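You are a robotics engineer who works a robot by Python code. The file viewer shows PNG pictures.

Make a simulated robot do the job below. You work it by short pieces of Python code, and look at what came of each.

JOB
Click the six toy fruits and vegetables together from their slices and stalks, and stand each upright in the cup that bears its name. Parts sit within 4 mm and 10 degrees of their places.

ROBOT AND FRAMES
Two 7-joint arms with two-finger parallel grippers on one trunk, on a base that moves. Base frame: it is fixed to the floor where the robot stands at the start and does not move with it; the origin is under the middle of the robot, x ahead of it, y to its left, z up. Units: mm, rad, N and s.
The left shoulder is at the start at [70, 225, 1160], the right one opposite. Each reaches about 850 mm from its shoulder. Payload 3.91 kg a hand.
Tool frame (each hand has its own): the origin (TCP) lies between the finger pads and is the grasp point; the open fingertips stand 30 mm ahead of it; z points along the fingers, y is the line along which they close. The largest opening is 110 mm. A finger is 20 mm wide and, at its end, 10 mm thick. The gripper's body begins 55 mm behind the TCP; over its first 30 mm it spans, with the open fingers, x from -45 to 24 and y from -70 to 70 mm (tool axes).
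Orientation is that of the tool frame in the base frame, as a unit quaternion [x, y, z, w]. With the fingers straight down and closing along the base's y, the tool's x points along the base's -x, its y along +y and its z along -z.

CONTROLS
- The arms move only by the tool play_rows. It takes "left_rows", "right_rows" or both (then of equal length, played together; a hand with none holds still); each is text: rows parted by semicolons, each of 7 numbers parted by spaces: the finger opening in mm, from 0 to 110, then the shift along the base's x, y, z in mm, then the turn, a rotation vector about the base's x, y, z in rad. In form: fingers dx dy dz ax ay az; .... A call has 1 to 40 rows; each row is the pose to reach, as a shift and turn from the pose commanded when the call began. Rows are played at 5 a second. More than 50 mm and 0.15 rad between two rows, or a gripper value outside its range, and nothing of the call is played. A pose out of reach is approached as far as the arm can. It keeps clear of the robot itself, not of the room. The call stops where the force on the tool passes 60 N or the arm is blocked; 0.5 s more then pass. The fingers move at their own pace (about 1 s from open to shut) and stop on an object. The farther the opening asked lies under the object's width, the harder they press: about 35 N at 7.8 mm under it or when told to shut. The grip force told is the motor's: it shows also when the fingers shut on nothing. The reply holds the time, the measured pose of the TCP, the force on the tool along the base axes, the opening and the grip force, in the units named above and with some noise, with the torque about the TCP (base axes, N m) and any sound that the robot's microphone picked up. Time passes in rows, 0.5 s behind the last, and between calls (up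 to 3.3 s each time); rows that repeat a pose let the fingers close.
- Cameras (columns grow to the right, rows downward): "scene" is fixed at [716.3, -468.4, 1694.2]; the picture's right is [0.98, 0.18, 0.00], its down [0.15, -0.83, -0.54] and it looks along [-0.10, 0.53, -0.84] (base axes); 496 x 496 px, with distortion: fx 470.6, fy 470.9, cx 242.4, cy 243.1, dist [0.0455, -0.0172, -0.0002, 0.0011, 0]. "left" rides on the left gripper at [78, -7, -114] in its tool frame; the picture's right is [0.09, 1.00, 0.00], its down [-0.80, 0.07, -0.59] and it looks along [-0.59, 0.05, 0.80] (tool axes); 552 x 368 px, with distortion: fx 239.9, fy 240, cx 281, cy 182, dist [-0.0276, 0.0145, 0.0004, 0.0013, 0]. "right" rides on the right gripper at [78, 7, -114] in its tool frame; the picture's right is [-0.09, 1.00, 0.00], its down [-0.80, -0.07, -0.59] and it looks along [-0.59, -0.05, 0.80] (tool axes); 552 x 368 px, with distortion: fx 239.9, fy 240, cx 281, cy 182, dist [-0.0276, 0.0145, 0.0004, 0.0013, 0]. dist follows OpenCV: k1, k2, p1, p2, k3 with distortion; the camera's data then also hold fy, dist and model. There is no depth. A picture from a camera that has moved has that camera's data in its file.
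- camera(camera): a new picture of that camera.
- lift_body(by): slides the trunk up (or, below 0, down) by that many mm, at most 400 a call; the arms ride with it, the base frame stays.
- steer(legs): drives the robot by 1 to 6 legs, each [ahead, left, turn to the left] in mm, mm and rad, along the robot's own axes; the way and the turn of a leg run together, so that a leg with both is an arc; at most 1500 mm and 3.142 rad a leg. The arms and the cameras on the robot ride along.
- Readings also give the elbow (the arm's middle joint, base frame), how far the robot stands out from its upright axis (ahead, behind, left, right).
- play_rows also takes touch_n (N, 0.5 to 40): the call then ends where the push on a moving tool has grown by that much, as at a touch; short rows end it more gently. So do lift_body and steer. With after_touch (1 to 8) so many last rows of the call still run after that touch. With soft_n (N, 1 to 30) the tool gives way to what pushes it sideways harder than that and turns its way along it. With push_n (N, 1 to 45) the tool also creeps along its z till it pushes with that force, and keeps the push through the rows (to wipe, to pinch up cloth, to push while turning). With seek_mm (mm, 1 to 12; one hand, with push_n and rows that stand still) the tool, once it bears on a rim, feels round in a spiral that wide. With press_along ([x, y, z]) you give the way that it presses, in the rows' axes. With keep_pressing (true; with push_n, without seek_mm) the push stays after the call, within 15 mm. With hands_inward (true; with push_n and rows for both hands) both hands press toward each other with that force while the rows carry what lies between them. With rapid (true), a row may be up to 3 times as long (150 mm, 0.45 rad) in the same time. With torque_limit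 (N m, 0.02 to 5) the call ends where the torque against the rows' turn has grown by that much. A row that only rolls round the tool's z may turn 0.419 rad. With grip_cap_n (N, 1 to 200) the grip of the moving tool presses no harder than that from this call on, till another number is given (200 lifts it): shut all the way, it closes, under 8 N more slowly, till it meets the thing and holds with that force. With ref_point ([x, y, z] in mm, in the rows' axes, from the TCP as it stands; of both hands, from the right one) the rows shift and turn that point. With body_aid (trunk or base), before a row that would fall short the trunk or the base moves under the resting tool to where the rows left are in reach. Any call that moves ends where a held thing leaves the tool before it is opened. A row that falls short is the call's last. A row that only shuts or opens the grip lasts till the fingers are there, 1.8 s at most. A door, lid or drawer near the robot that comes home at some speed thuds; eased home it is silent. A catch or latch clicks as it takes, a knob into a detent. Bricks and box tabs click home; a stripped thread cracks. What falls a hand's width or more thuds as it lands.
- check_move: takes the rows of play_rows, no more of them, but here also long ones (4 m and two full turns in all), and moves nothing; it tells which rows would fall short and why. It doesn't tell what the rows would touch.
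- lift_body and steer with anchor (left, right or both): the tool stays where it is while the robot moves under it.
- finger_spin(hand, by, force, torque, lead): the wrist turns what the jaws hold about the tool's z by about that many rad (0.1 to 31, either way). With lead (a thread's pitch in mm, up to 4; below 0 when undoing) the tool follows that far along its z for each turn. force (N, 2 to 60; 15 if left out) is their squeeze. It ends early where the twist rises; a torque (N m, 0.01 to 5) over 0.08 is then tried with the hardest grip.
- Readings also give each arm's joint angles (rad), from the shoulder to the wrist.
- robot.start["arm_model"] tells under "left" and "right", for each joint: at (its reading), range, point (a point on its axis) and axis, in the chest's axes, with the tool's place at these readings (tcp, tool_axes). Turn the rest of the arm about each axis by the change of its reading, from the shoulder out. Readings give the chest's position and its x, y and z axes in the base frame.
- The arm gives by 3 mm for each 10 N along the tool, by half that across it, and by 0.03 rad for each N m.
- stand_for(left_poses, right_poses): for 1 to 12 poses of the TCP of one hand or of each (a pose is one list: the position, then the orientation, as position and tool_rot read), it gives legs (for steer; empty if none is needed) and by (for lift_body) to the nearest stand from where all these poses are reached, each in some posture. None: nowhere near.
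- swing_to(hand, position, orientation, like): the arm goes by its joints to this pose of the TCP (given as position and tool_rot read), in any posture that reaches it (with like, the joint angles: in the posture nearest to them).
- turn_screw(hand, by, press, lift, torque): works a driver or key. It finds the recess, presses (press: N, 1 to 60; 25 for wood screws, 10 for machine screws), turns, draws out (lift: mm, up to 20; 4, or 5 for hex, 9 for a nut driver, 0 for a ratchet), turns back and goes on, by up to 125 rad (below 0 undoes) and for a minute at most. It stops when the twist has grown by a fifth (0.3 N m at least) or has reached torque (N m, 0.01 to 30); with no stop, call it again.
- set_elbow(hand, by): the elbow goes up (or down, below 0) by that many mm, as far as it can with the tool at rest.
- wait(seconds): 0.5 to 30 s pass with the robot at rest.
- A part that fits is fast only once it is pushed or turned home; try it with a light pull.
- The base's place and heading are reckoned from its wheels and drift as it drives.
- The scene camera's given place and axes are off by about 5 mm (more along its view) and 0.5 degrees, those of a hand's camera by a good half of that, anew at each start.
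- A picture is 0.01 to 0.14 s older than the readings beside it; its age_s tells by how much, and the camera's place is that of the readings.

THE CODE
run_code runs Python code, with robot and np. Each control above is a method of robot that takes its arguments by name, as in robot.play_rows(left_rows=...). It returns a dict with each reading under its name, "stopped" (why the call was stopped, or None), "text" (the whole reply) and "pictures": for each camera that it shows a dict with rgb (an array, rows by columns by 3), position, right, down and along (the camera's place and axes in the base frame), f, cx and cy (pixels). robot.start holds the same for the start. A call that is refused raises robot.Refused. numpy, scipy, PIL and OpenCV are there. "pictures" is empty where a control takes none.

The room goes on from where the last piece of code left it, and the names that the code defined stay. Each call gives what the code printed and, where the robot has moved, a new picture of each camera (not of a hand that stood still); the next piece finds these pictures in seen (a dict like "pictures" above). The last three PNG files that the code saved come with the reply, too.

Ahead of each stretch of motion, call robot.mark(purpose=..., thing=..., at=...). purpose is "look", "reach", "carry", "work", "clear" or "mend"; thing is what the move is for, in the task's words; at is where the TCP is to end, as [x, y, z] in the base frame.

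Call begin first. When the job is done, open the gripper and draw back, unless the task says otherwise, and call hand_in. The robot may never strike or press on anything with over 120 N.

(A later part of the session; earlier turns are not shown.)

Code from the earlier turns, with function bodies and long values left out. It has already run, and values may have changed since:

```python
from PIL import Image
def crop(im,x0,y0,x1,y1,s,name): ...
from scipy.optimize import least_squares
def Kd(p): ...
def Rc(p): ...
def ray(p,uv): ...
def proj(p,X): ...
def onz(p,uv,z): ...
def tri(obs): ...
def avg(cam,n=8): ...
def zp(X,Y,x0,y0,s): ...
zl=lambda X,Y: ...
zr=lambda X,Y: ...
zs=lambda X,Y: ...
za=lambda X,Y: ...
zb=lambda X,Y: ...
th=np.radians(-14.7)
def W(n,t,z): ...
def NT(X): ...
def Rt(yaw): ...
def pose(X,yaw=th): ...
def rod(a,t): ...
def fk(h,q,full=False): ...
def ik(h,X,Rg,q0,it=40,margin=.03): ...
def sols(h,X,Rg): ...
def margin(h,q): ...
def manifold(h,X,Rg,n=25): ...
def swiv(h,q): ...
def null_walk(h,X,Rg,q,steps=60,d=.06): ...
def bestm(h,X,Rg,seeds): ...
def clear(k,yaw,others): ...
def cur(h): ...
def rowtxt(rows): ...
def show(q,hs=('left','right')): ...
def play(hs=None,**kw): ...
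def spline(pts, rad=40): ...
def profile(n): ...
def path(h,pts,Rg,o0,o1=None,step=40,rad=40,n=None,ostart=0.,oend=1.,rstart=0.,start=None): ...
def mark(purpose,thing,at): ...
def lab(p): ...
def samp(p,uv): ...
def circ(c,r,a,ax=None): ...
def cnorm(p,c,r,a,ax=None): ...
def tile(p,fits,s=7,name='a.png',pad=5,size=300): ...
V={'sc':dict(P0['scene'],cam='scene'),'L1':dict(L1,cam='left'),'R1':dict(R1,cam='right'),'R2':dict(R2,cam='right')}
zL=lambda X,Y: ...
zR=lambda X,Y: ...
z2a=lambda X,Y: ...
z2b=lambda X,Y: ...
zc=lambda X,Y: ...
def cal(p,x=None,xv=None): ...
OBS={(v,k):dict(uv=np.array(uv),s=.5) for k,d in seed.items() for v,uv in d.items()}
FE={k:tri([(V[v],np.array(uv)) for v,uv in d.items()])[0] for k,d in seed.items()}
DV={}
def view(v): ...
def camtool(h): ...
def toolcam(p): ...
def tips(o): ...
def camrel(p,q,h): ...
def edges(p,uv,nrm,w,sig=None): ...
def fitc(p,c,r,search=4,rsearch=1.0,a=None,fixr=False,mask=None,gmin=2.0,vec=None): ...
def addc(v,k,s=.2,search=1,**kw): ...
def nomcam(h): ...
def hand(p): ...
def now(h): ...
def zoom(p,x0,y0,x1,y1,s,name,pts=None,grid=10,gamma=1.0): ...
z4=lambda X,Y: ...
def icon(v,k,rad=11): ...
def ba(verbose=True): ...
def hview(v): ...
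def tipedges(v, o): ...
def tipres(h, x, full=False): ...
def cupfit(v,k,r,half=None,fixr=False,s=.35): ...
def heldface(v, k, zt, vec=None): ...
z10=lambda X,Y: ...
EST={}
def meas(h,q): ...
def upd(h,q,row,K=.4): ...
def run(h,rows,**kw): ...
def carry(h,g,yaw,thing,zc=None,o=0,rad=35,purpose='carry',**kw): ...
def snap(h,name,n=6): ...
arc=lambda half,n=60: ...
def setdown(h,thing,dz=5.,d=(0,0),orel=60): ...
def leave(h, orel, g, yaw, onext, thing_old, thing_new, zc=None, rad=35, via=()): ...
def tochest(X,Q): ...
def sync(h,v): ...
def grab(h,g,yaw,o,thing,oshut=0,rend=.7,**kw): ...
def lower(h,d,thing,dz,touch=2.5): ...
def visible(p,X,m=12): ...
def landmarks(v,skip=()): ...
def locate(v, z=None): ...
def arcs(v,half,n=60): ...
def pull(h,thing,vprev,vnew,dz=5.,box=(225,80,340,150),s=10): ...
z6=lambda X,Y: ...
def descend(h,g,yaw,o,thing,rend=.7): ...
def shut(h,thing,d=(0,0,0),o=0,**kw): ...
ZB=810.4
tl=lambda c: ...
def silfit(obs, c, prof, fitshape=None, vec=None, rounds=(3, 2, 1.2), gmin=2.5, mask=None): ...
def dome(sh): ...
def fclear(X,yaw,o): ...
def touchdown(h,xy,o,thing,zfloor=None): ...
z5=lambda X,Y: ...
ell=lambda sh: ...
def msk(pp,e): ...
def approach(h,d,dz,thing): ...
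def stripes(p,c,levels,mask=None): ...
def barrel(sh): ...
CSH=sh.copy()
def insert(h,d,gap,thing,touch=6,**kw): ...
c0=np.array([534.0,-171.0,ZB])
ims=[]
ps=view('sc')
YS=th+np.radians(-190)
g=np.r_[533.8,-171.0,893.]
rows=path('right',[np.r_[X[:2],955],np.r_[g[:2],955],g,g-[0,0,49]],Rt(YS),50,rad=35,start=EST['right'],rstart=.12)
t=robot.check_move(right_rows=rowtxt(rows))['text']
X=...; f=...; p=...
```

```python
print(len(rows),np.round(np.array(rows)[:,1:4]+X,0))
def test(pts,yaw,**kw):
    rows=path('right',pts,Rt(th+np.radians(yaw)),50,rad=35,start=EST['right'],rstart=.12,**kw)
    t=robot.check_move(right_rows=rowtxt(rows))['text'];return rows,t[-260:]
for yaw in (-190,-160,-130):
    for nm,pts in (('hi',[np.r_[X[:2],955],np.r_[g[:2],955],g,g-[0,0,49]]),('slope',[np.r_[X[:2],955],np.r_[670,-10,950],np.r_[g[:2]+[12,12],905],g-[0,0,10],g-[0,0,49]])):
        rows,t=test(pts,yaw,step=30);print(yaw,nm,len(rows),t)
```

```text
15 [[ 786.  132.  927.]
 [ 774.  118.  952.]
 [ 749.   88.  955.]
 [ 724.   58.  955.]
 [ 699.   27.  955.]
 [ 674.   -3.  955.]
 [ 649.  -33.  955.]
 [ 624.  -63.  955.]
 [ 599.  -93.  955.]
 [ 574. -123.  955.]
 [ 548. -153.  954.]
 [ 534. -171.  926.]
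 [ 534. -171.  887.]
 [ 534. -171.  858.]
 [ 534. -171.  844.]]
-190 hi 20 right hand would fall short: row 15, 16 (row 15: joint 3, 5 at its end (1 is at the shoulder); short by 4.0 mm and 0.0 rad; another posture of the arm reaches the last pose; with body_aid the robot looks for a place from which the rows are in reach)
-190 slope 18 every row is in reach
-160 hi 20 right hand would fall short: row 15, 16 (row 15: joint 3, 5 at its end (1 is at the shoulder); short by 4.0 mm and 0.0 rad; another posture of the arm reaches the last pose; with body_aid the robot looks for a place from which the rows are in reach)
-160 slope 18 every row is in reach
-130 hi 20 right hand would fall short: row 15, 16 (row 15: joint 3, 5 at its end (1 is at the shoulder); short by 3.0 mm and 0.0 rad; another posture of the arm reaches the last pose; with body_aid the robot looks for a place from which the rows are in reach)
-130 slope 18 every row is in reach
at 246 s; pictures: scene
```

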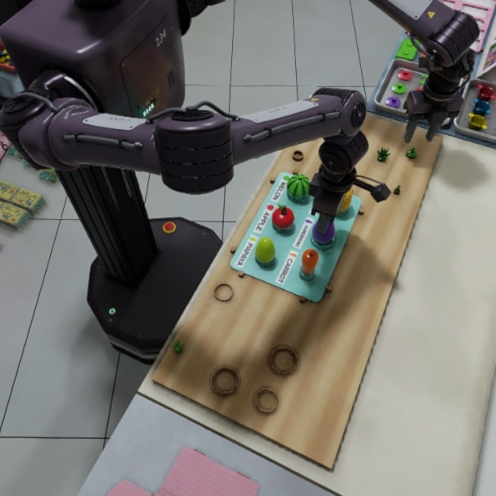

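```python
setdown('right','aubergine',dz=5.,d=(0,0))
X=EST['right'][0];mark('clear','aubergine',X)
run('right',[[50,0,0,0,0,0,0]]);X=EST['right'][0]
g=np.r_[533.8,-171.0,888.]
rows=path('right',[np.r_[X[:2],955],np.r_[680,0,950],np.r_[g[:2]+[12,12],902],g],Rt(YS),50,rad=35,start=EST['right'],rstart=.15,step=36)
for rw in rows:
    if np.hypot(rw[1],rw[2])>25: rw[0]=36
t=robot.check_move(right_rows=rowtxt(rows))['text'];print(t[-300:])
if 'every row' in t:
    mark('reach','carrot stalk',g);q=run('right',rows)
    p=snap('right','R53');X,Q=EST['right']
    f=fitc(p,[533.8,-171,ZB],7.2,search=6,rsearch=0,a=arcs('R53',1.4),vec=[0,.8,-.6]);print(f['c'],f['r'],f['res'],tl(f['c']))
    zoom(p,250,95,315,160,12,'a.png',gamma=.7,grid=5,pts=proj(p,circ(f['c'],f['r'],np.linspace(0,6.28,30))))
print([j['range'] for j in robot.start['arm_model']['right']['joints']] if 'joints' in robot.start['arm_model']['right'] else robot.start['arm_model']['right'])
```

```text
right t 246.3 pos [784.4, 130.8, 904.5] yaw 179.5 tilt [ 0.004 -0.001] F [0.0, 0.4, 3.1] T [0.03, 0.02, 0.0] open 35.6 grip 10.3 q [1.89, 0.084, -2.023, 1.417, -1.194, 0.37, -0.237]
   stopped: None | chest z 1170.4 | ["right joints allow a turn about the tool's z of: [3.316, -3.142]"]
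   est [785.4 131.6 904.5] innov [-1.  -1.3  0.4] tilt [ 0.0029 -0.0008]
right t 247.1 pos [785.1, 131.2, 902.4] yaw 179.5 tilt [ 0.002 -0.   ] F [0.9, -0.6, -0.3] T [0.01, -0.02, 0.01] open 50.5 grip 0.0 q [1.888, 0.084, -2.025, 1.415, -1.194, 0.37, -0.237]
   stopped: None | chest z 1170.3 | ["right joints allow a turn about the tool's z of: [3.316, -3.142]"]
   est [785.3 131.5 903.9] innov [-0.3 -0.2 -1.5] tilt [ 0.0026 -0.0007]
every row is in reach
right t 250.4 pos [533.7, -173.4, 886.8] yaw 170.4 tilt [-0.001  0.004] F [-0.2, 0.7, -0.2] T [0.01, -0.01, 0.01] open 36.0 grip 0.0 q [2.154, 1.473, -2.248, 2.201, -1.457, -0.014, -0.7]
   stopped: None | chest z 1171.4 | ["right joints allow a turn about the tool's z of: [3.665, -2.269]"]
   est [ 533.8 -171.9  887.5] innov [-0.1 -2.3 -1.2] tilt [-0.0001  0.0016]
[ 533.78316879 -170.67812902  810.4       ] 7.4204840412214805 0.07819429935652913 [-0.45297247 -1.03384258 77.10259923]
{'at': [2.94734, 0.24627, -2.25723, 1.95896, -0.78487, 1.12731, -3.00528], 'range': [[-1.15192, 2.96706], [-0.40143, 2.56563], [-2.56563, 2.56563], [0.03491, 2.51327], [-1.46608, 1.46608], [-2.00713, 2.00713], [-3.00197, 3.00197]], 'point': [[66.3, -156.0, 0.3], [66.3, -226.0, 0.2], [82.9, -248.0, 85.9], [134.7, -284.3, 287.1], [296.8, -58.9, 219.8], [364.1, -49.7, 188.1], [364.5, -49.7, 133.1]], 'axis': [[0.0, -1.0, -0.0008], [0.9818, 0.0002, -0.1898], [0.1841, -0.2445, 0.952], [-0.7302, 0.6144, 0.299], [0.4194, 0.0576, 0.906], [-0.1354, 0.9908, -0.0003], [0.0063, 0.0006, -1.0]], 'slides': [False, False, False, False, False, False, False], 'tcp': [365.3, -49.6, -1.9], 'tool_axes': [[-1.0, 0.0004, -0.0063], [0.0004, 1.0, 0.0006], [0.0063, 0.0006, -1.0]]}
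at 250 s; pictures: scene, right, a.png
```

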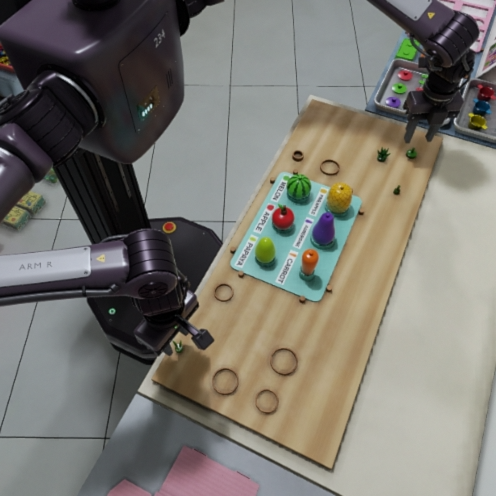

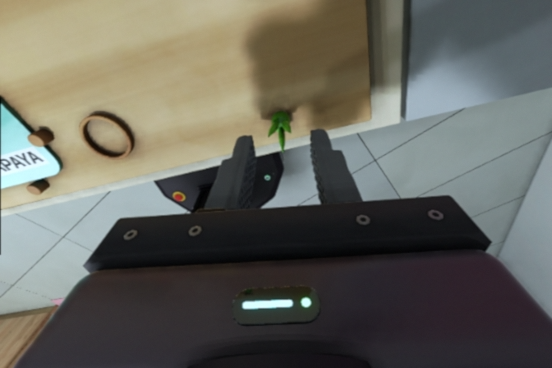

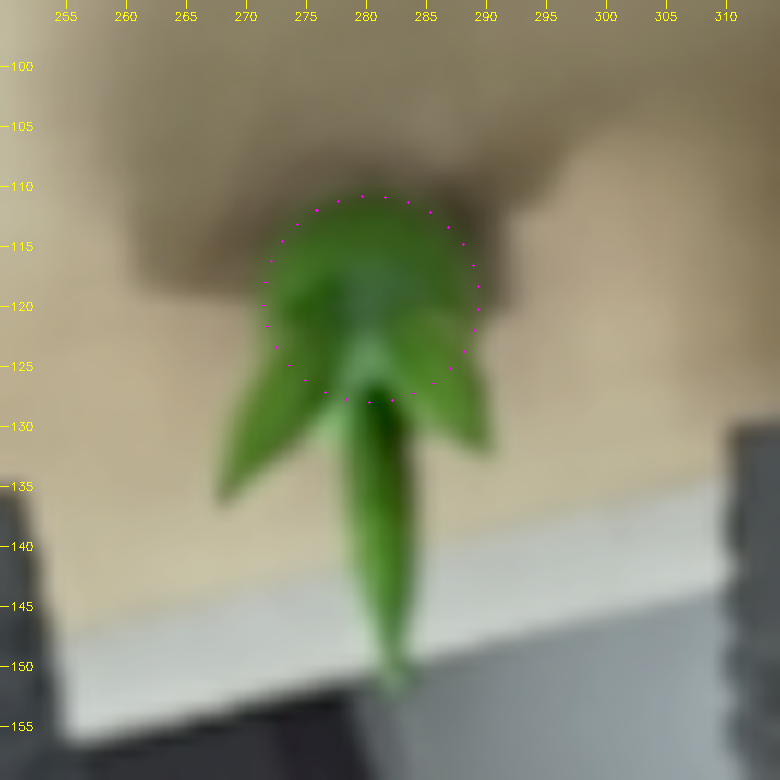

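```python
g2=np.r_[533.9,-170.7,ZB+30.9+1.5]
g2[:2]+=.3*(EST['right'][0][:2]-g[:2])
q=descend('right',g2,YS,36,'carrot stalk')
p=snap('right','R54');X,Q=EST['right']
f=fitc(p,[533.8,-170.7,ZB],7.3,search=4,rsearch=0,a=arcs('R54',1.4),vec=[0,.8,-.6]);print(f['c'],f['r'],f['res'],tl(f['c']))
zoom(p,245,120,320,200,11,'a.png',gamma=.65,grid=5,pts=proj(p,circ(f['c'],f['r'],np.linspace(0,6.28,30))))
```

```text
aim [ 533.9 -171.   842.8]
right t 252.4 pos [535.8, -169.6, 843.3] yaw 169.9 tilt [-0.002  0.002] F [0.2, -0.1, 0.2] T [-0.05, 0.01, 0.04] open 36.0 grip 0.2 q [1.969, 1.44, -2.222, 2.161, -1.326, -0.099, -0.709]
   stopped: None | chest z 1168.8 | ["right joints allow a turn about the tool's z of: [3.665, -2.269]"]
   est [ 534.6 -170.4  842.8] innov [1.8 1.5 0.1] tilt [-0.0003  0.0009]
[ 533.91663833 -172.26590608  810.4       ] 7.660204161375465 0.08912932635047183 [ 0.16115506  2.02457089 32.43110107]
at 252 s; pictures: scene, right, a.png
```

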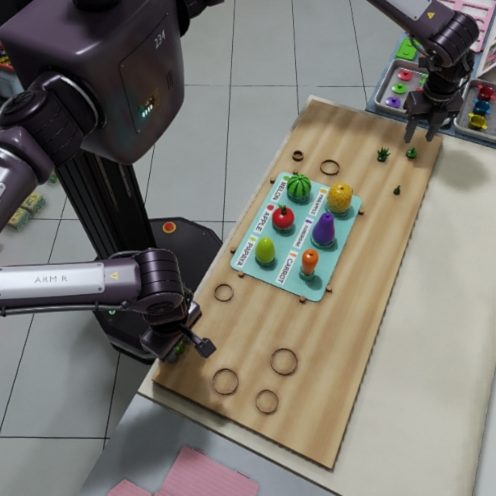

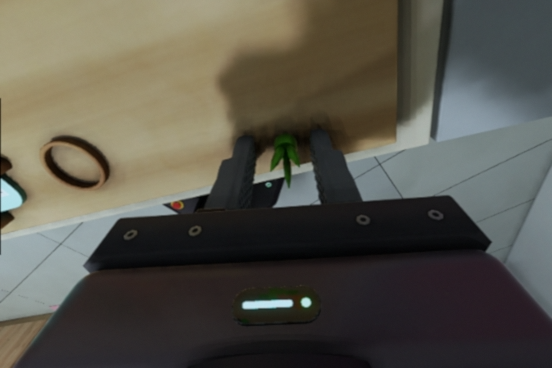

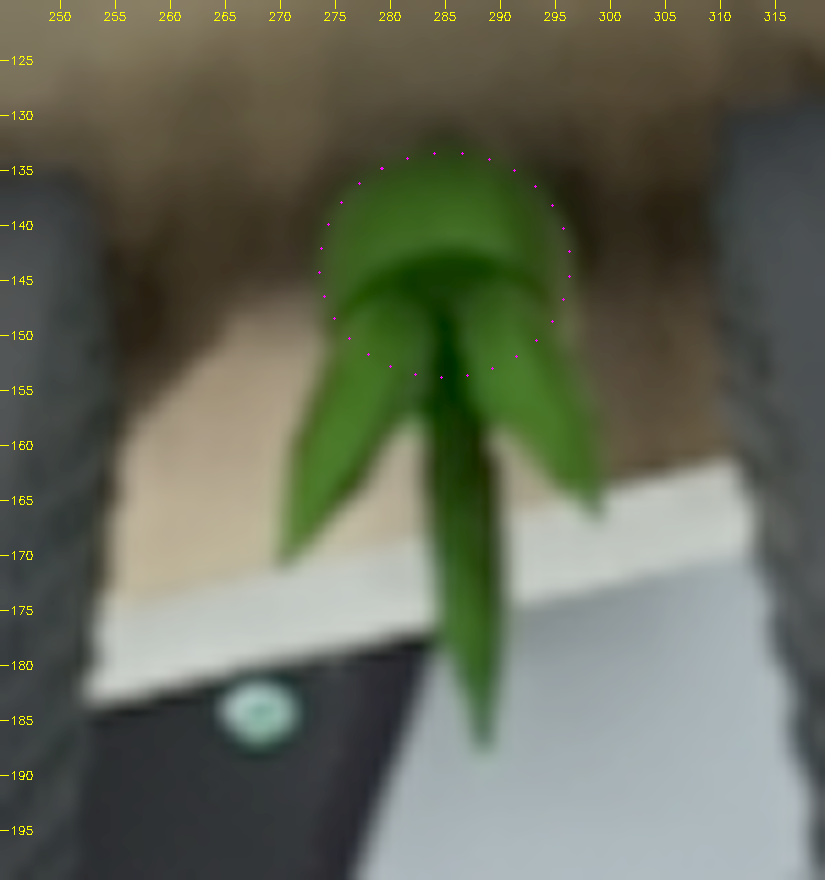

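```python
d=Q.apply([0.3,1.9,0]);d[2]=0
mark('reach','carrot stalk',X+d)
q=run('right',[[24,*d,0,0,0],[0,*d,0,0,0]],grip_cap_n=12)
p=snap('right','R55');X,Q=EST['right']
f=fitc(p,np.r_[X[:2],ZB],7.5,search=2,rsearch=0,a=arcs('R55',1.2),vec=[0,.8,-.6],fixr=True);print(f['c'],f['r'],f['res'],tl(f['c']))
zoom(p,245,120,320,200,11,'a.png',gamma=.65,grid=5,pts=proj(p,circ(f['c'],f['r'],np.linspace(0,6.28,30))))
```

```text
right t 254.7 pos [533.6, -171.6, 841.9] yaw 169.9 tilt [-0.004  0.001] F [0.6, -0.9, 3.1] T [-0.02, -0.02, 0.04] open 15.8 grip 9.7 q [1.969, 1.443, -2.218, 2.161, -1.333, -0.101, -0.712]
   stopped: None | chest z 1168.8 | ["right joints allow a turn about the tool's z of: [3.665, -2.269]"]
   est [ 534.3 -172.2  842.9] innov [0.5 0.2 0.2] tilt [-0.0014  0.0003]
[ 534.73635917 -172.70823228  810.4       ] 7.5 0.257834493940706 [ 0.64436317  0.3026737  32.51523062]
at 255 s; pictures: scene, right, a.png
```

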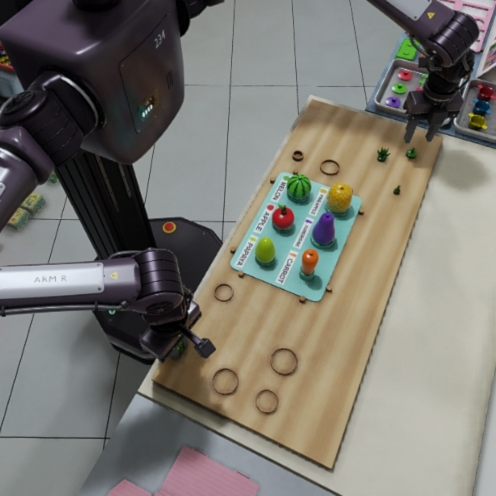

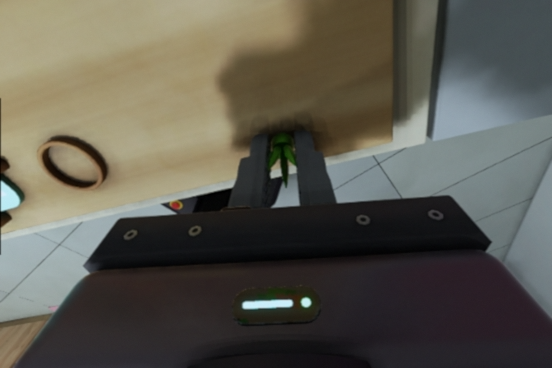

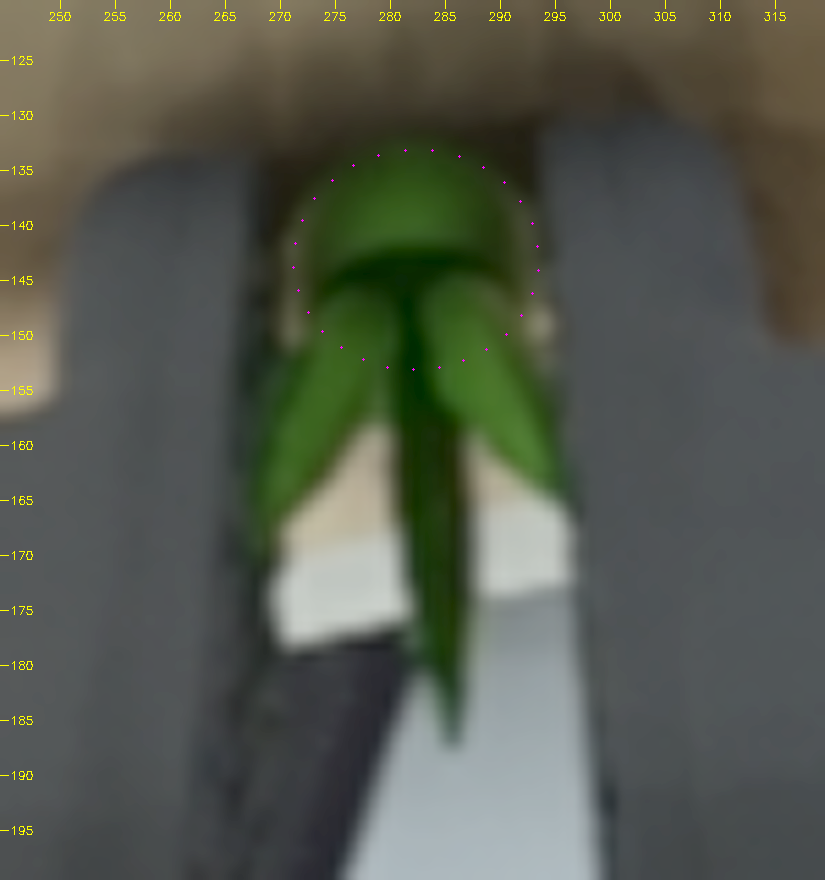

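```python
q=shut('right','carrot stalk',grip_cap_n=26)
p=snap('right','R56');X,Q=EST['right']
f=fitc(p,np.r_[X[:2],ZB],7.5,search=2,rsearch=0,a=arcs('R56',1.2),vec=[0,.8,-.6],fixr=True);print(f['c'],f['r'],f['res'],tl(f['c']))
a=zoom(V['R55'],255,120,310,195,11,None,gamma=.65,grid=5);b=zoom(p,255,120,310,195,11,None,gamma=.65,grid=5);Image.fromarray(np.hstack([a,b])).save('a.png')
```

```text
right t 255.2 pos [533.6, -171.4, 841.9] yaw 169.9 tilt [-0.004 -0.001] F [0.3, -0.3, 2.2] T [-0.01, -0.05, -0.01] open 15.3 grip 23.2 q [1.967, 1.443, -2.218, 2.161, -1.333, -0.101, -0.71]
   stopped: None | chest z 1168.8 | ["right joints allow a turn about the tool's z of: [3.665, -2.269]"]
   est [ 534.4 -172.1  843. ] innov [0.3 0.2 0.1] tilt [-0.0022 -0.0006]
[ 534.99647331 -172.40951768  810.4       ] 7.5 0.1421244981637843 [7.14854623e-01 1.92524038e-02 3.25628054e+01]
at 255 s; pictures: scene, a.png
```

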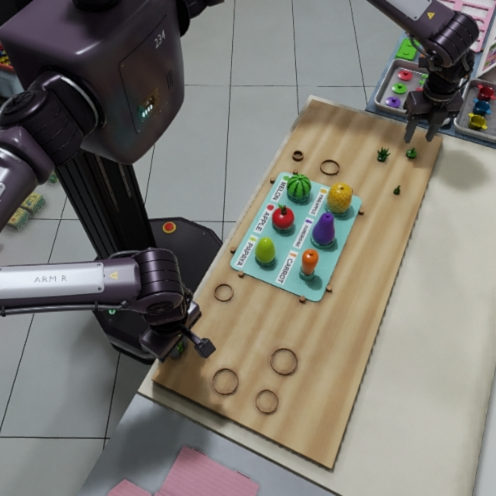

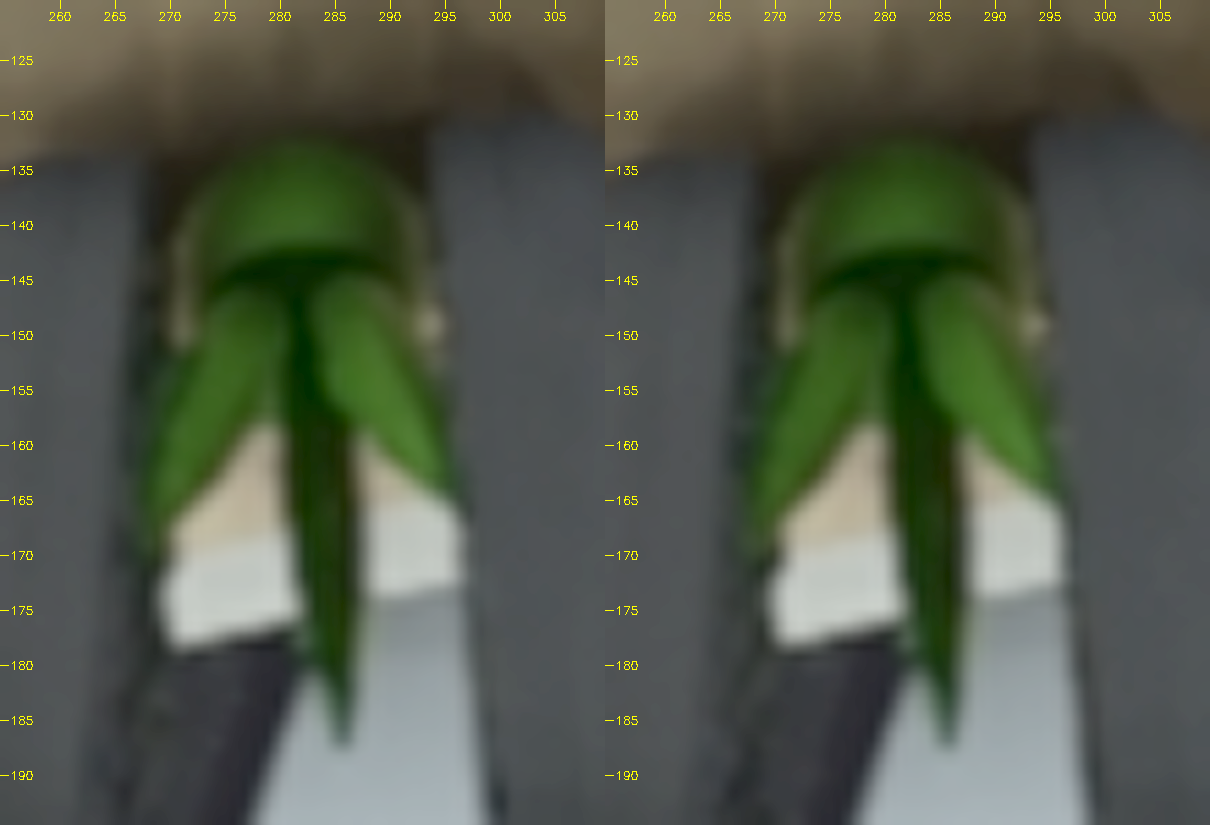

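```python
HT=np.array([0.9,0.0]);HB=32.1
tc=np.array([761.9,35.7,899.6])
g=np.r_[tc[:2]-Rt(YS).apply([*HT,0])[:2],tc[2]+HB+26];CH=g.copy()
X=EST['right'][0]
rows=path('right',[np.r_[X[:2],885],np.r_[690,-30,962],np.r_[g[:2]-[8,7],964],g],Rt(YS),0,rad=30,start=EST['right'],step=34)
t=robot.check_move(right_rows=rowtxt(rows))['text'];print(t[-300:])
if 'every row' in t:
    mark('carry','carrot stalk',g);q=run('right',rows)
    snap('right','R57');fits={};landmarks('R57',skip=('i_apple','i_melon','i_pap','i_car'));locate('R57');print(EST['right'][0]);
    p=view('R57');X,Q=hview('R57')
    zoom(p,245,90,320,195,10,'a.png',pts=np.vstack([proj(p,circ(tc+[0,0,7],3.5,np.linspace(0,6.28,14))),proj(p,circ(X+Q.apply([*HT,HB]),7.5,np.linspace(0,6.28,30)))]),gamma=.7,grid=5)
```

```text
every row is in reach
right t 259.0 pos [759.2, 36.1, 958.5] yaw 169.7 tilt [-0.002  0.002] F [0.0, -0.5, 1.4] T [-0.01, -0.02, 0.01] open 15.3 grip 22.7 q [2.046, 0.372, -2.054, 1.63, -1.244, 0.417, -0.178]
   stopped: None | chest z 1171.9 | ["right joints allow a turn about the tool's z of: [3.142, -2.967]"]
   est [760.2  35.8 958.1] innov [-2.2 -0.8  0.9] tilt [-0.0004  0.0003]
R57 i_pine [781.3 270.2 815.8] [-2.8 -2. ]
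R57 d2 [761.5 -23.6 821.5] 5.74 0.14 85
R57 d4 [813.7  11.  821.1] 5.95 0.14 90
R57 d7 [842.4 280.9 821.1] 4.41 0.16 78
  dropped d7
R57 d8 [869.  223.9 821.3] 5.76 0.13 76
locate R57 ['i_pine', 'd2', 'd4', 'd8'] [ 0.97  0.5  -0.05 -0.64  1.21 -0.74] res [ 5.6  4.4 -1.   1.   0.5 -1.  -0.8 -1.6] [759.23  35.   958.45]
[760.18650985  35.76146779 958.05890045]
at 259 s; pictures: scene, right, a.png
```

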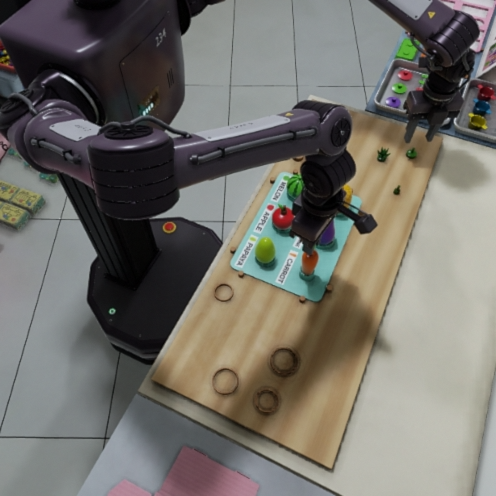

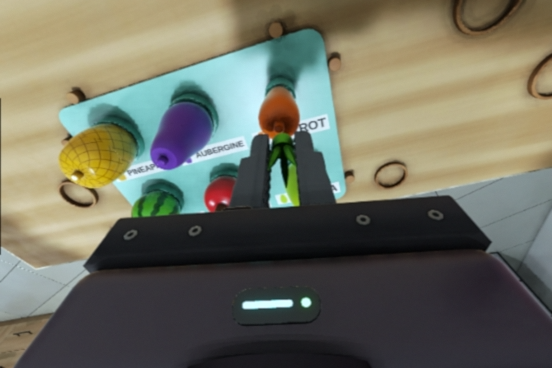

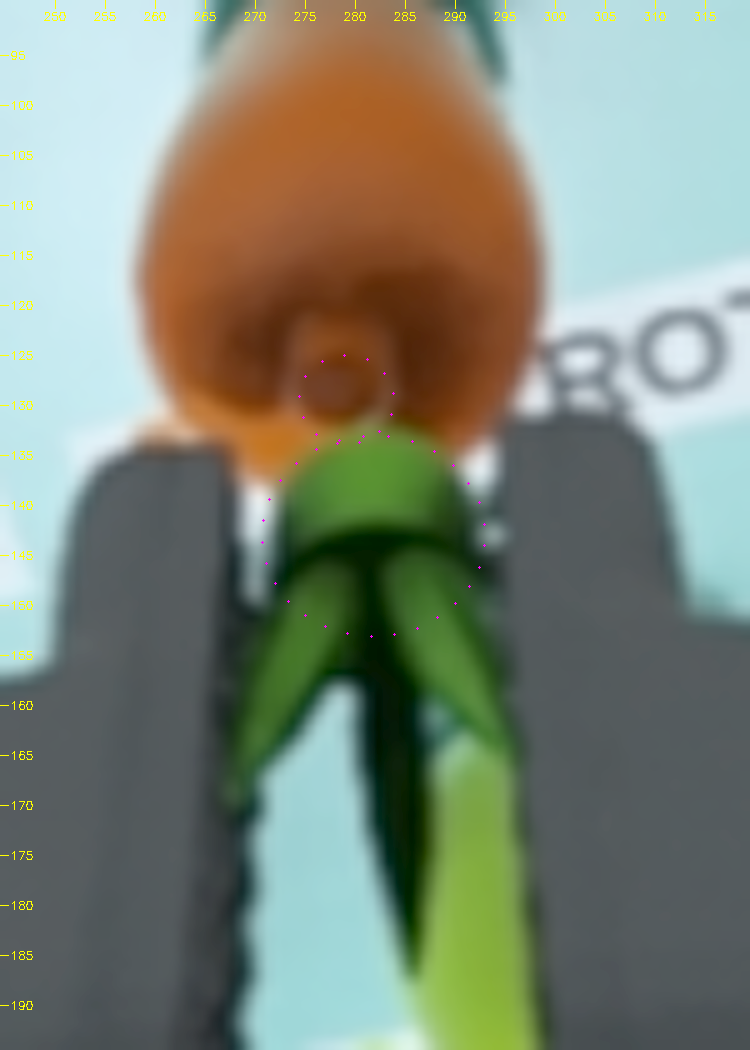

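```python
OBS.pop(('R57','i_pine'),None);locate('R57');sync('right','R57');p=view('R57');X,Q=EST['right']
fb=fitc(p,X+Q.apply([*HT,HB]),7.1,search=1,rsearch=0,a=arcs('R57',1.5),vec=[.3,.95,0]);print('held',tl(fb['c']).round(2),fb['r'],fb['res'])
fb3=fitc(p,X+Q.apply([*HT,HB-9]),6.5,search=2,rsearch=.5,a=arcs('R57',1.0),vec=[1,0,0]);print('held top rim',tl(fb3['c']).round(2),fb3['r'],fb3['res'])
pk=onz(p,np.array([278.5,128.3]),906.6)
fp=fitc(p,pk,3.0,search=1,rsearch=.3,vec=[1,0,0]);print('peg',tl(fp['c']).round(2),fp['c'],fp['r'])
for v in ('R51','R52'):
    fits={};landmarks(v,skip=('i_aub','i_pap','i_apple','i_melon'));locate(v)
ims=[]
for v in ('R50','R51'):
    pp=view(v);uv=proj(pp,pk);x0,y0=int(uv[0])-15,int(uv[1])-15;ims.append(zoom(pp,x0,y0,x0+30,y0+30,15,None,gamma=.8,grid=5,pts=proj(pp,np.vstack([circ(fp['c'],3.5,np.linspace(0,6.28,20)),circ(fp['c']-[0,0,7],3.5,np.linspace(0,6.28,20))]))))
Image.fromarray(np.hstack(ims)).save('b.png')
def carrot(sh): return [(z-38.4,r_) for z,r_ in barrel(CSH)][3:]
cc,_,res,out=silfit([p],np.r_[pk[:2],899.6],carrot,None,vec=[0,-.6,-.8],mask=lambda pp,e:(e[:,1]>104)&(e[:,1]<131));print('outline',tl(cc).round(2),res)
tile(None,{'b':(p,fb),'r':(p,fb3),'p':(p,fp),'s':out[0]},size=370);print(CH,X)
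```

```text
locate R57 ['d2', 'd4', 'd8'] [ 0.87  0.39  0.11 -0.43  0.16  1.05] res [-0.4  0.9  0.7 -0.7 -0.   0. ] [759.37  35.19 958.24]
held [ 2.07  0.21 32.1 ] 6.610826329191951 0.10141110008941878
held top rim [-1.86  0.25 23.1 ] 8.474566074414607 0.04097520422545711
peg [ 3.07 -2.28 51.63] [763.05086017  35.96316269 906.6       ] 2.852552646869239
R51 i_pine [775.9 269.2 815.8] [1.2 1. ]
R51 d2 [761.2 -24.3 821.5] 5.79 0.12 82
R51 d4 [813.5  10.3 821.1] 5.9 0.11 90
R51 d7 [840.8 279.7 821.1] 5.82 0.11 90
R51 d8 [869.1 223.4 821.3] 5.68 0.13 88
locate R51 ['i_pine', 'd2', 'd4', 'd7', 'd8'] [0.17 0.4  0.67 0.31 0.31 1.18] res [-6.1 -4.1 -0.7  0.6  1.3 -0.6  1.4  0.8 -0.   1. ] [785.86 131.83 904.68]
R52 i_pine [775.9 269.5 815.8] [1.1 1.1]
R52 d2 [760.7 -24.6 821.5] 5.79 0.07 87
R52 d4 [813.1  10.  821.1] 5.94 0.11 90
R52 d7 [840.7 279.4 821.1] 5.84 0.07 90
R52 d8 [868.9 223.2 821.3] 5.7 0.15 90
locate R52 ['i_pine', 'd2', 'd4', 'd7', 'd8'] [-0.06  0.22  0.67  0.31  0.33  0.29] res [-4.8 -4.2 -0.7  0.4  1.1 -0.7  1.1  1.1  0.1  1. ] [785.29 132.27 908.94]
outline [ 4.01 -2.23 58.63] 0.33497784069992065
[761.08234264  36.07608037 957.7       ] [759.36748392  35.19202304 958.23534184]
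at 259 s; pictures: b.png, a.png
```

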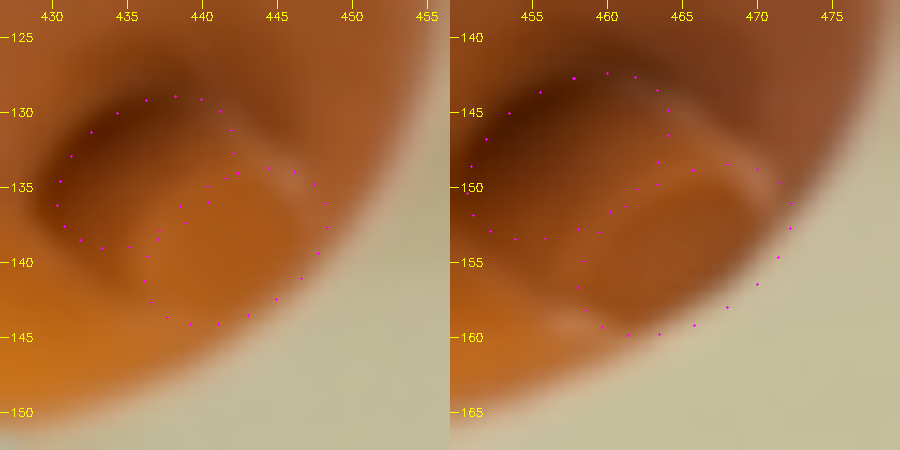

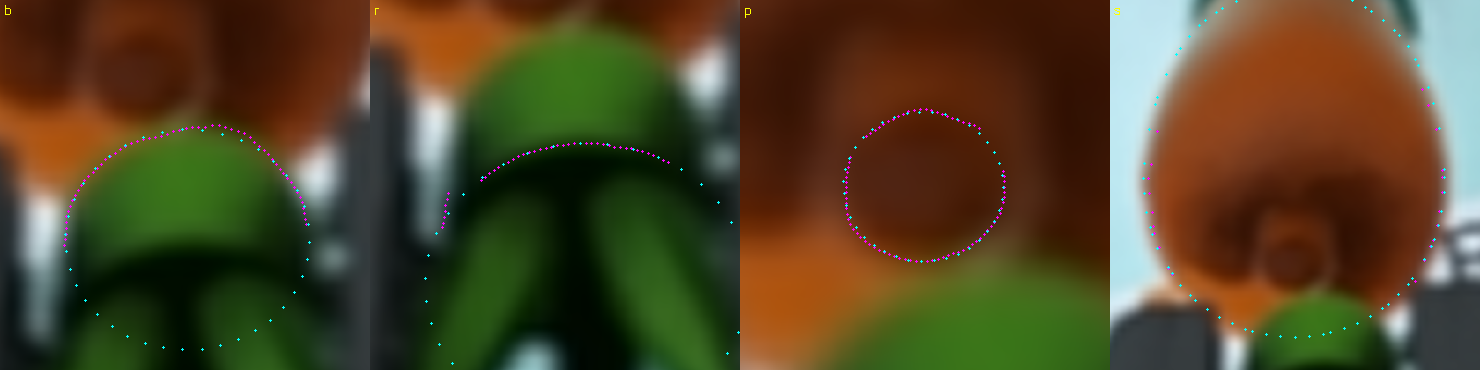

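```python
T,r_=tri([(view('R50'),np.array([441.3,138.9])),(view('R51'),np.array([464.3,154.3])),(p,fp['uv']),(p,fp['uv'])]);print(T,r_,tl(T))
T=onz(p,fp['uv'],(T[2]+906.6)/2);print(T,tl(T))
HT=np.array([1.7,0.15])
dt=tl(T)[:2]-HT;d=Q.apply([*dt,0])[:2]+.4*(X-CH)[:2];dz=X[2]-HB-T[2]-3.5;print(dt,d,dz)
CH=CH+[*d,-dz]
q=approach('right',d,dz,'carrot stalk')
def reloc(vn,vp,ks):
    # register a new view against the previous one by the marks that both show
    pp=view(vp);ks=[k for k in ks if (vn,k) in OBS and (vp,k) in OBS]
    F=np.array([onz(pp,OBS[vp,k]['uv'],FE[k][2]) for k in ks]);U=np.array([OBS[vn,k]['uv'] for k in ks])
    f=lambda x:np.r_[x/np.array([1.5,1.5,1.5,2,2,2.]),((proj(cal(V[vn],None,x),F).reshape(-1,2)-U)/.2).ravel()]
    r_=least_squares(f,np.zeros(6),loss='soft_l1',f_scale=1.5);DV[vn]=r_.x;print('reloc',ks,r_.x.round(2),(r_.fun[6:]*.2).round(2),hview(vn)[0].round(2))
snap('right','R58');fits={};landmarks('R58',skip=('i_apple','i_melon','i_pap','i_car','i_pine','i_aub'));reloc('R58','R57',['d2','d4','d8','d7','d1']);sync('right','R58')
p=view('R58');X,Q=EST['right']
c2,_,res,out=silfit([p],cc,carrot,None,vec=[0,-.6,-.8],mask=lambda pp,e:(e[:,1]>108)&(e[:,1]<131));print('outline',c2,'was',cc,res)
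fb=fitc(p,X+Q.apply([*HT,HB]),6.9,search=1,rsearch=0,a=arcs('R58',1.3),vec=[.3,.95,0],fixr=True);print('held',tl(fb['c']).round(2),fb['r'],fb['res'])
print('peg',tl(T).round(2),CH,X)
tile(None,{'b':(p,fb),'s':out[0]},size=450)
```

```text
[762.83032726  36.10410343 906.01791481] [array([0.1, 0.1]), array([-0.1, -0.1]), array([-0.,  0.]), array([-0.,  0.])] [ 2.81101694 -2.31294094 52.21332539]
[762.93993678  36.03039381 906.3089574 ] [ 2.94115861 -2.29186406 51.92216897]
[ 1.24115861 -2.44186406] [1.46546304 1.34184676] 16.32638443801318
right t 260.1 pos [759.8, 37.2, 941.9] yaw 169.7 tilt [-0.002  0.   ] F [0.8, -0.2, -0.2] T [0.0, -0.01, 0.0] open 15.3 grip 23.2 q [2.011, 0.361, -2.063, 1.62, -1.222, 0.389, -0.173]
   stopped: None | chest z 1171.9 | ["right joints allow a turn about the tool's z of: [3.142, -3.142]"]
   est [760.4  36.6 942.1] innov [-1.   0.1  0.4] tilt [-0.0009 -0.    ]
R58 d2 [759.9 -24.2 821.5] 5.86 0.1 85
R58 d4 [812.2  10.5 821.1] 5.94 0.11 90
R58 d7 [839.9 279.7 821.1] 5.99 0.11 51
  dropped d7
R58 d8 [867.9 223.6 821.3] 5.75 0.14 81
reloc ['d2', 'd4', 'd8'] [-0.17 -0.54  0.05  0.2   0.27 -0.32] [ 0.01 -0.01 -0.02 -0.    0.01  0.01] [760.86  36.48 941.68]
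outline [761.73325003  36.41928932 899.6       ] was [763.87714108  35.52589582 899.6       ] 0.09839571626186228
held [ 2.06  0.54 32.1 ] 6.9 0.09896571699673007
peg [ 2.09 -0.48 35.37] [762.54780568  37.41792713 941.37361556] [760.86324018  36.47889277 941.67922586]
at 260 s; pictures: scene, right, a.png
```

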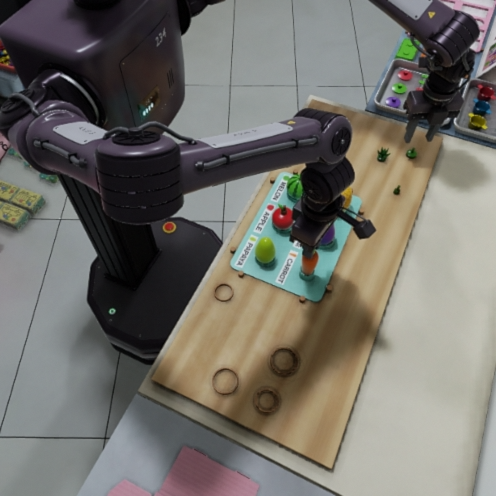

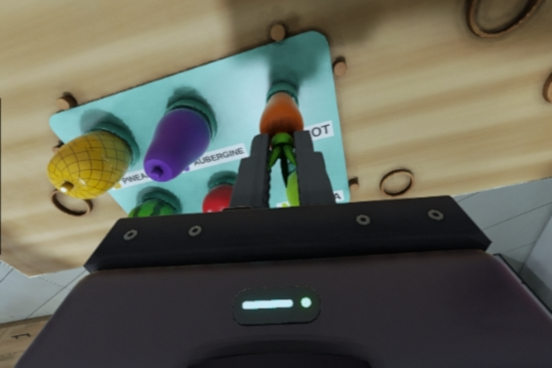

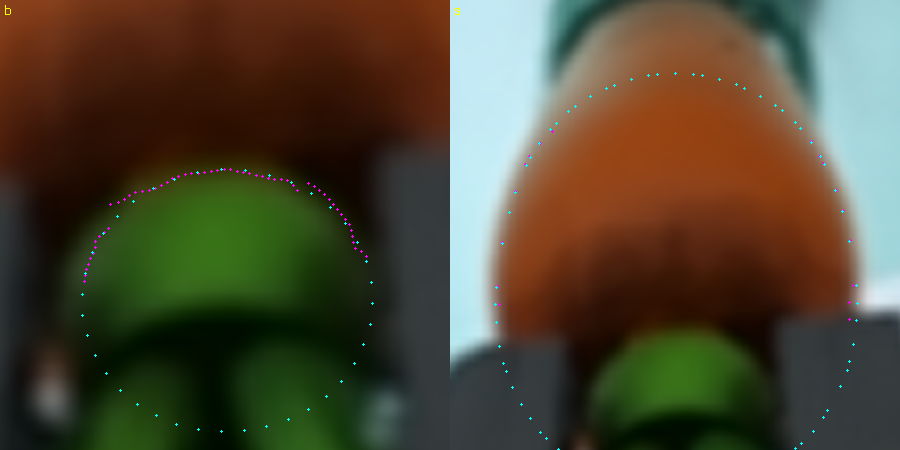

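```python
d=Q.apply([0.2,-0.58,0])[:2];print(d)
q=insert('right',d,10.5,'carrot stalk',touch=5)
p=snap('right','R59');a=zoom(V['R58'],250,95,315,195,9,None,gamma=.7,grid=5);b=zoom(p,250,95,315,195,9,None,gamma=.7,grid=5);Image.fromarray(np.hstack([a,b])).save('a.png')
```

```text
[0.42498778 0.44247628]
right t 261.9 pos [761.3, 37.6, 933.0] yaw 169.7 tilt [-0.002 -0.002] F [-0.5, -0.6, 0.4] T [-0.03, 0.08, 0.0] open 15.3 grip 22.1 q [1.991, 0.353, -2.068, 1.607, -1.213, 0.375, -0.175]
   stopped: stopped in row 7 (right hand): the force on the tool changed by as much as was asked; the commanded pose now lies on the row's line, as far along as the tool got | chest z 1171.9 | ["right joints allow a turn about the tool's z of: [3.142, -3.142]", 'heard: snap', "stopped in row 7 (right hand): the force on the tool changed by as much as was asked; the commanded pose now lies on the row's line, as far along as the tool got"]
   est [761.5  37.2 933. ] innov [0.5 0.7 5.8] tilt [-0.0013 -0.001 ]
gap left 1.8 SNAP
at 262 s; pictures: scene, right, a.png
```

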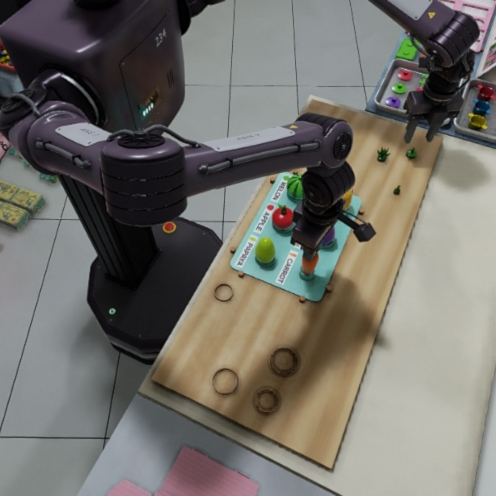

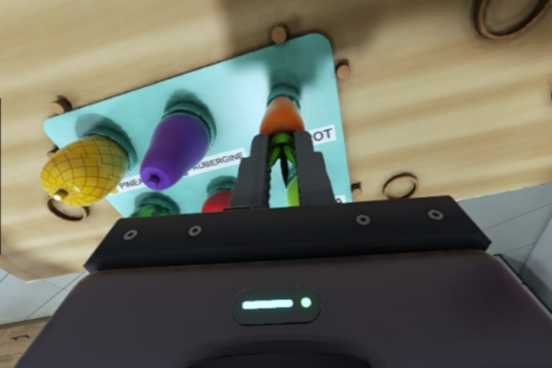

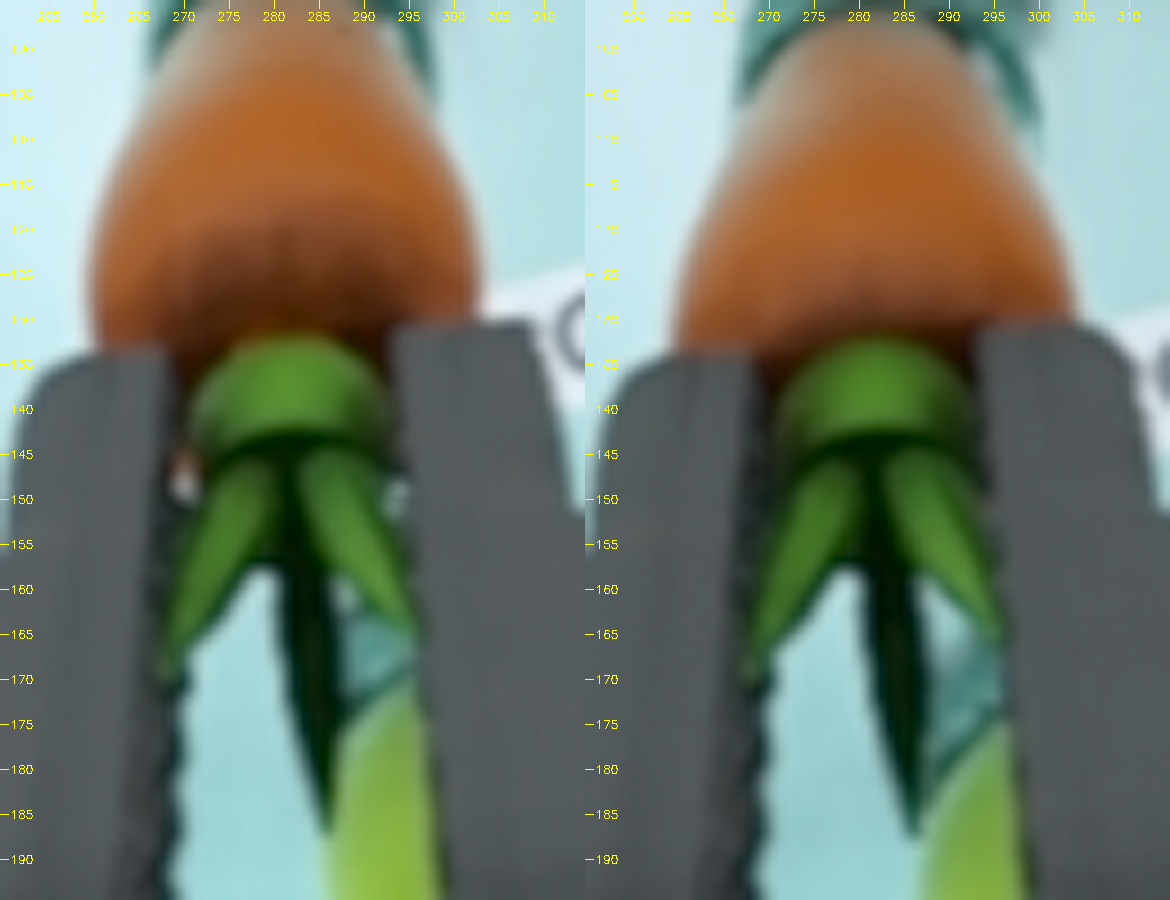

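```python
q=pull('right','carrot stalk','R59','R60',box=(240,75,325,150),s=8)
```

```text
right t 262.6 pos [760.7, 37.6, 937.9] yaw 169.7 tilt [-0.004 -0.001] F [-0.4, -0.7, -0.2] T [-0.05, 0.05, 0.01] open 15.3 grip 22.9 q [1.998, 0.354, -2.063, 1.607, -1.222, 0.384, -0.176]
   stopped: None | chest z 1171.9 | ["right joints allow a turn about the tool's z of: [3.142, -3.142]"]
   est [761.6  37.5 937.9] innov [ 0.2  0.8 -0.1] tilt [-0.0018 -0.001 ]
at 263 s; pictures: scene, right, a.png
```

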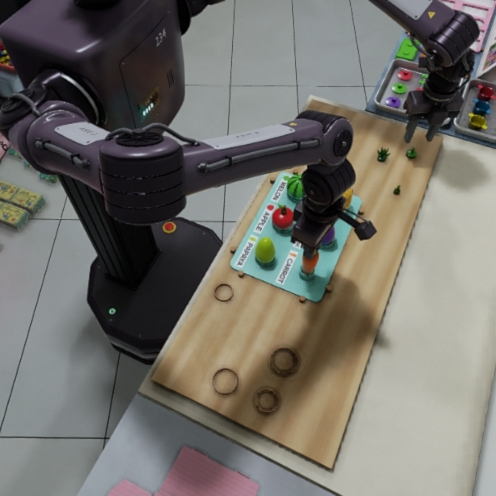

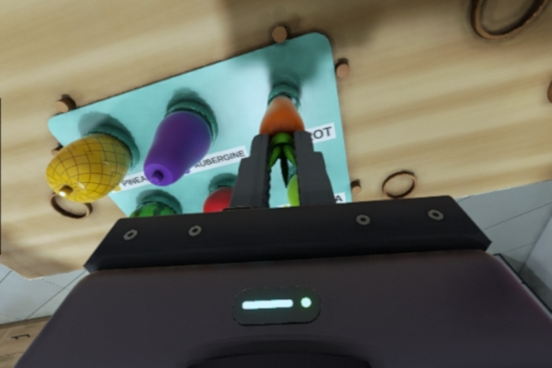

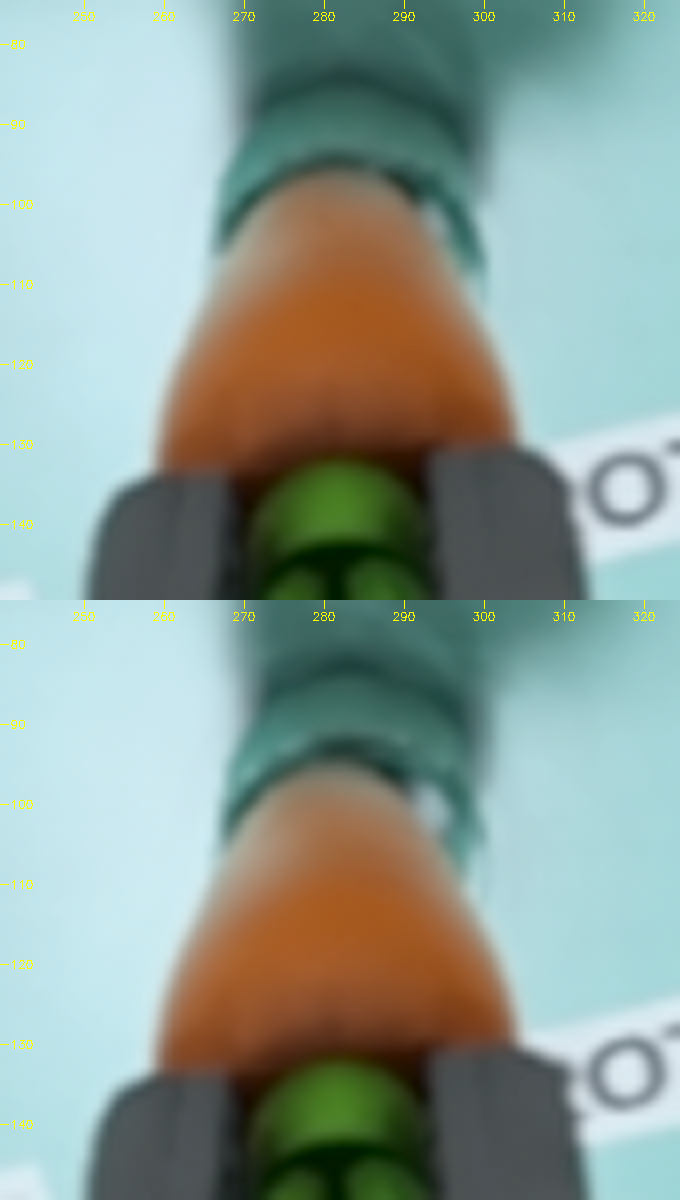

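```python
X=EST['right'][0]
gR=np.array([640.,-250,985])
rows=path('right',[np.r_[X[:2],1000],gR],Rt(YS),50,rad=28,start=EST['right'],step=40)
t=robot.check_move(right_rows=rowtxt(rows))['text'];print(t[-300:])
if 'every row' in t:
    setdown('right','carrot',dz=5.,d=(0,-.3))
    X=EST['right'][0];mark('clear','carrot',gR)
    run('right',[[50,0,0,0,0,0,0]]);X=EST['right'][0]
    rows=path('right',[np.r_[X[:2],1000],gR],Rt(YS),50,rad=28,start=EST['right'],step=40)
    q=run('right',rows);upd('left',q,np.zeros(7))
    p=snap('left','L46');X,Q=EST['left'];print(X)
    zoom(p,250,85,320,150,12,'a.png',gamma=.8,grid=5,pts=proj(p,circ(FE['aub_stalk'],13.3,np.linspace(0,6.28,30))))
```

```text
every row is in reach
right t 263.9 pos [760.9, 37.5, 934.1] yaw 169.7 tilt [-0.002 -0.002] F [-1.2, -1.2, 0.1] T [-0.11, 0.0, 0.02] open 15.3 grip 22.8 q [1.991, 0.353, -2.066, 1.609, -1.216, 0.375, -0.175]
   stopped: None | chest z 1171.9 | ["right joints allow a turn about the tool's z of: [3.142, -3.142]"]
   est [761.8  37.5 933.2] innov [0.5 0.7 0.6] tilt [-0.0017 -0.0018]
right t 265.0 pos [761.0, 37.9, 934.1] yaw 169.7 tilt [0.    0.002] F [0.3, 0.5, 0.0] T [-0.02, -0.04, -0.01] open 50.4 grip 0.0 q [1.99, 0.36, -2.063, 1.614, -1.211, 0.372, -0.173]
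   stopped: None | chest z 1171.9 | ["right joints allow a turn about the tool's z of: [3.142, -3.142]"]
   est [761.5  37.8 933.5] innov [-0.6  0.7  1. ] tilt [-0.0004 -0.0001]
right t 268.4 pos [639.3, -250.6, 985.2] yaw 170.3 tilt [0.002 0.008] F [-0.8, 0.8, 0.1] T [-0.01, -0.02, 0.01] open 50.4 grip 0.1 q [2.417, 1.065, -2.449, 1.703, -1.415, 0.358, -0.913]
   stopped: None | chest z 1172.9 | ["right joints allow a turn about the tool's z of: [3.84, -2.094]"]
   est [ 639.7 -250.4  985. ] innov [-0.7 -1.   0.1] tilt [0.0007 0.003 ]
   est [981.7 425.5 895.5] innov [-1.  -1.7  0.2] tilt [-0.0011  0.0009]
[981.7497156 425.4544878 895.5347227]
at 268 s; pictures: scene, right, a.png
```

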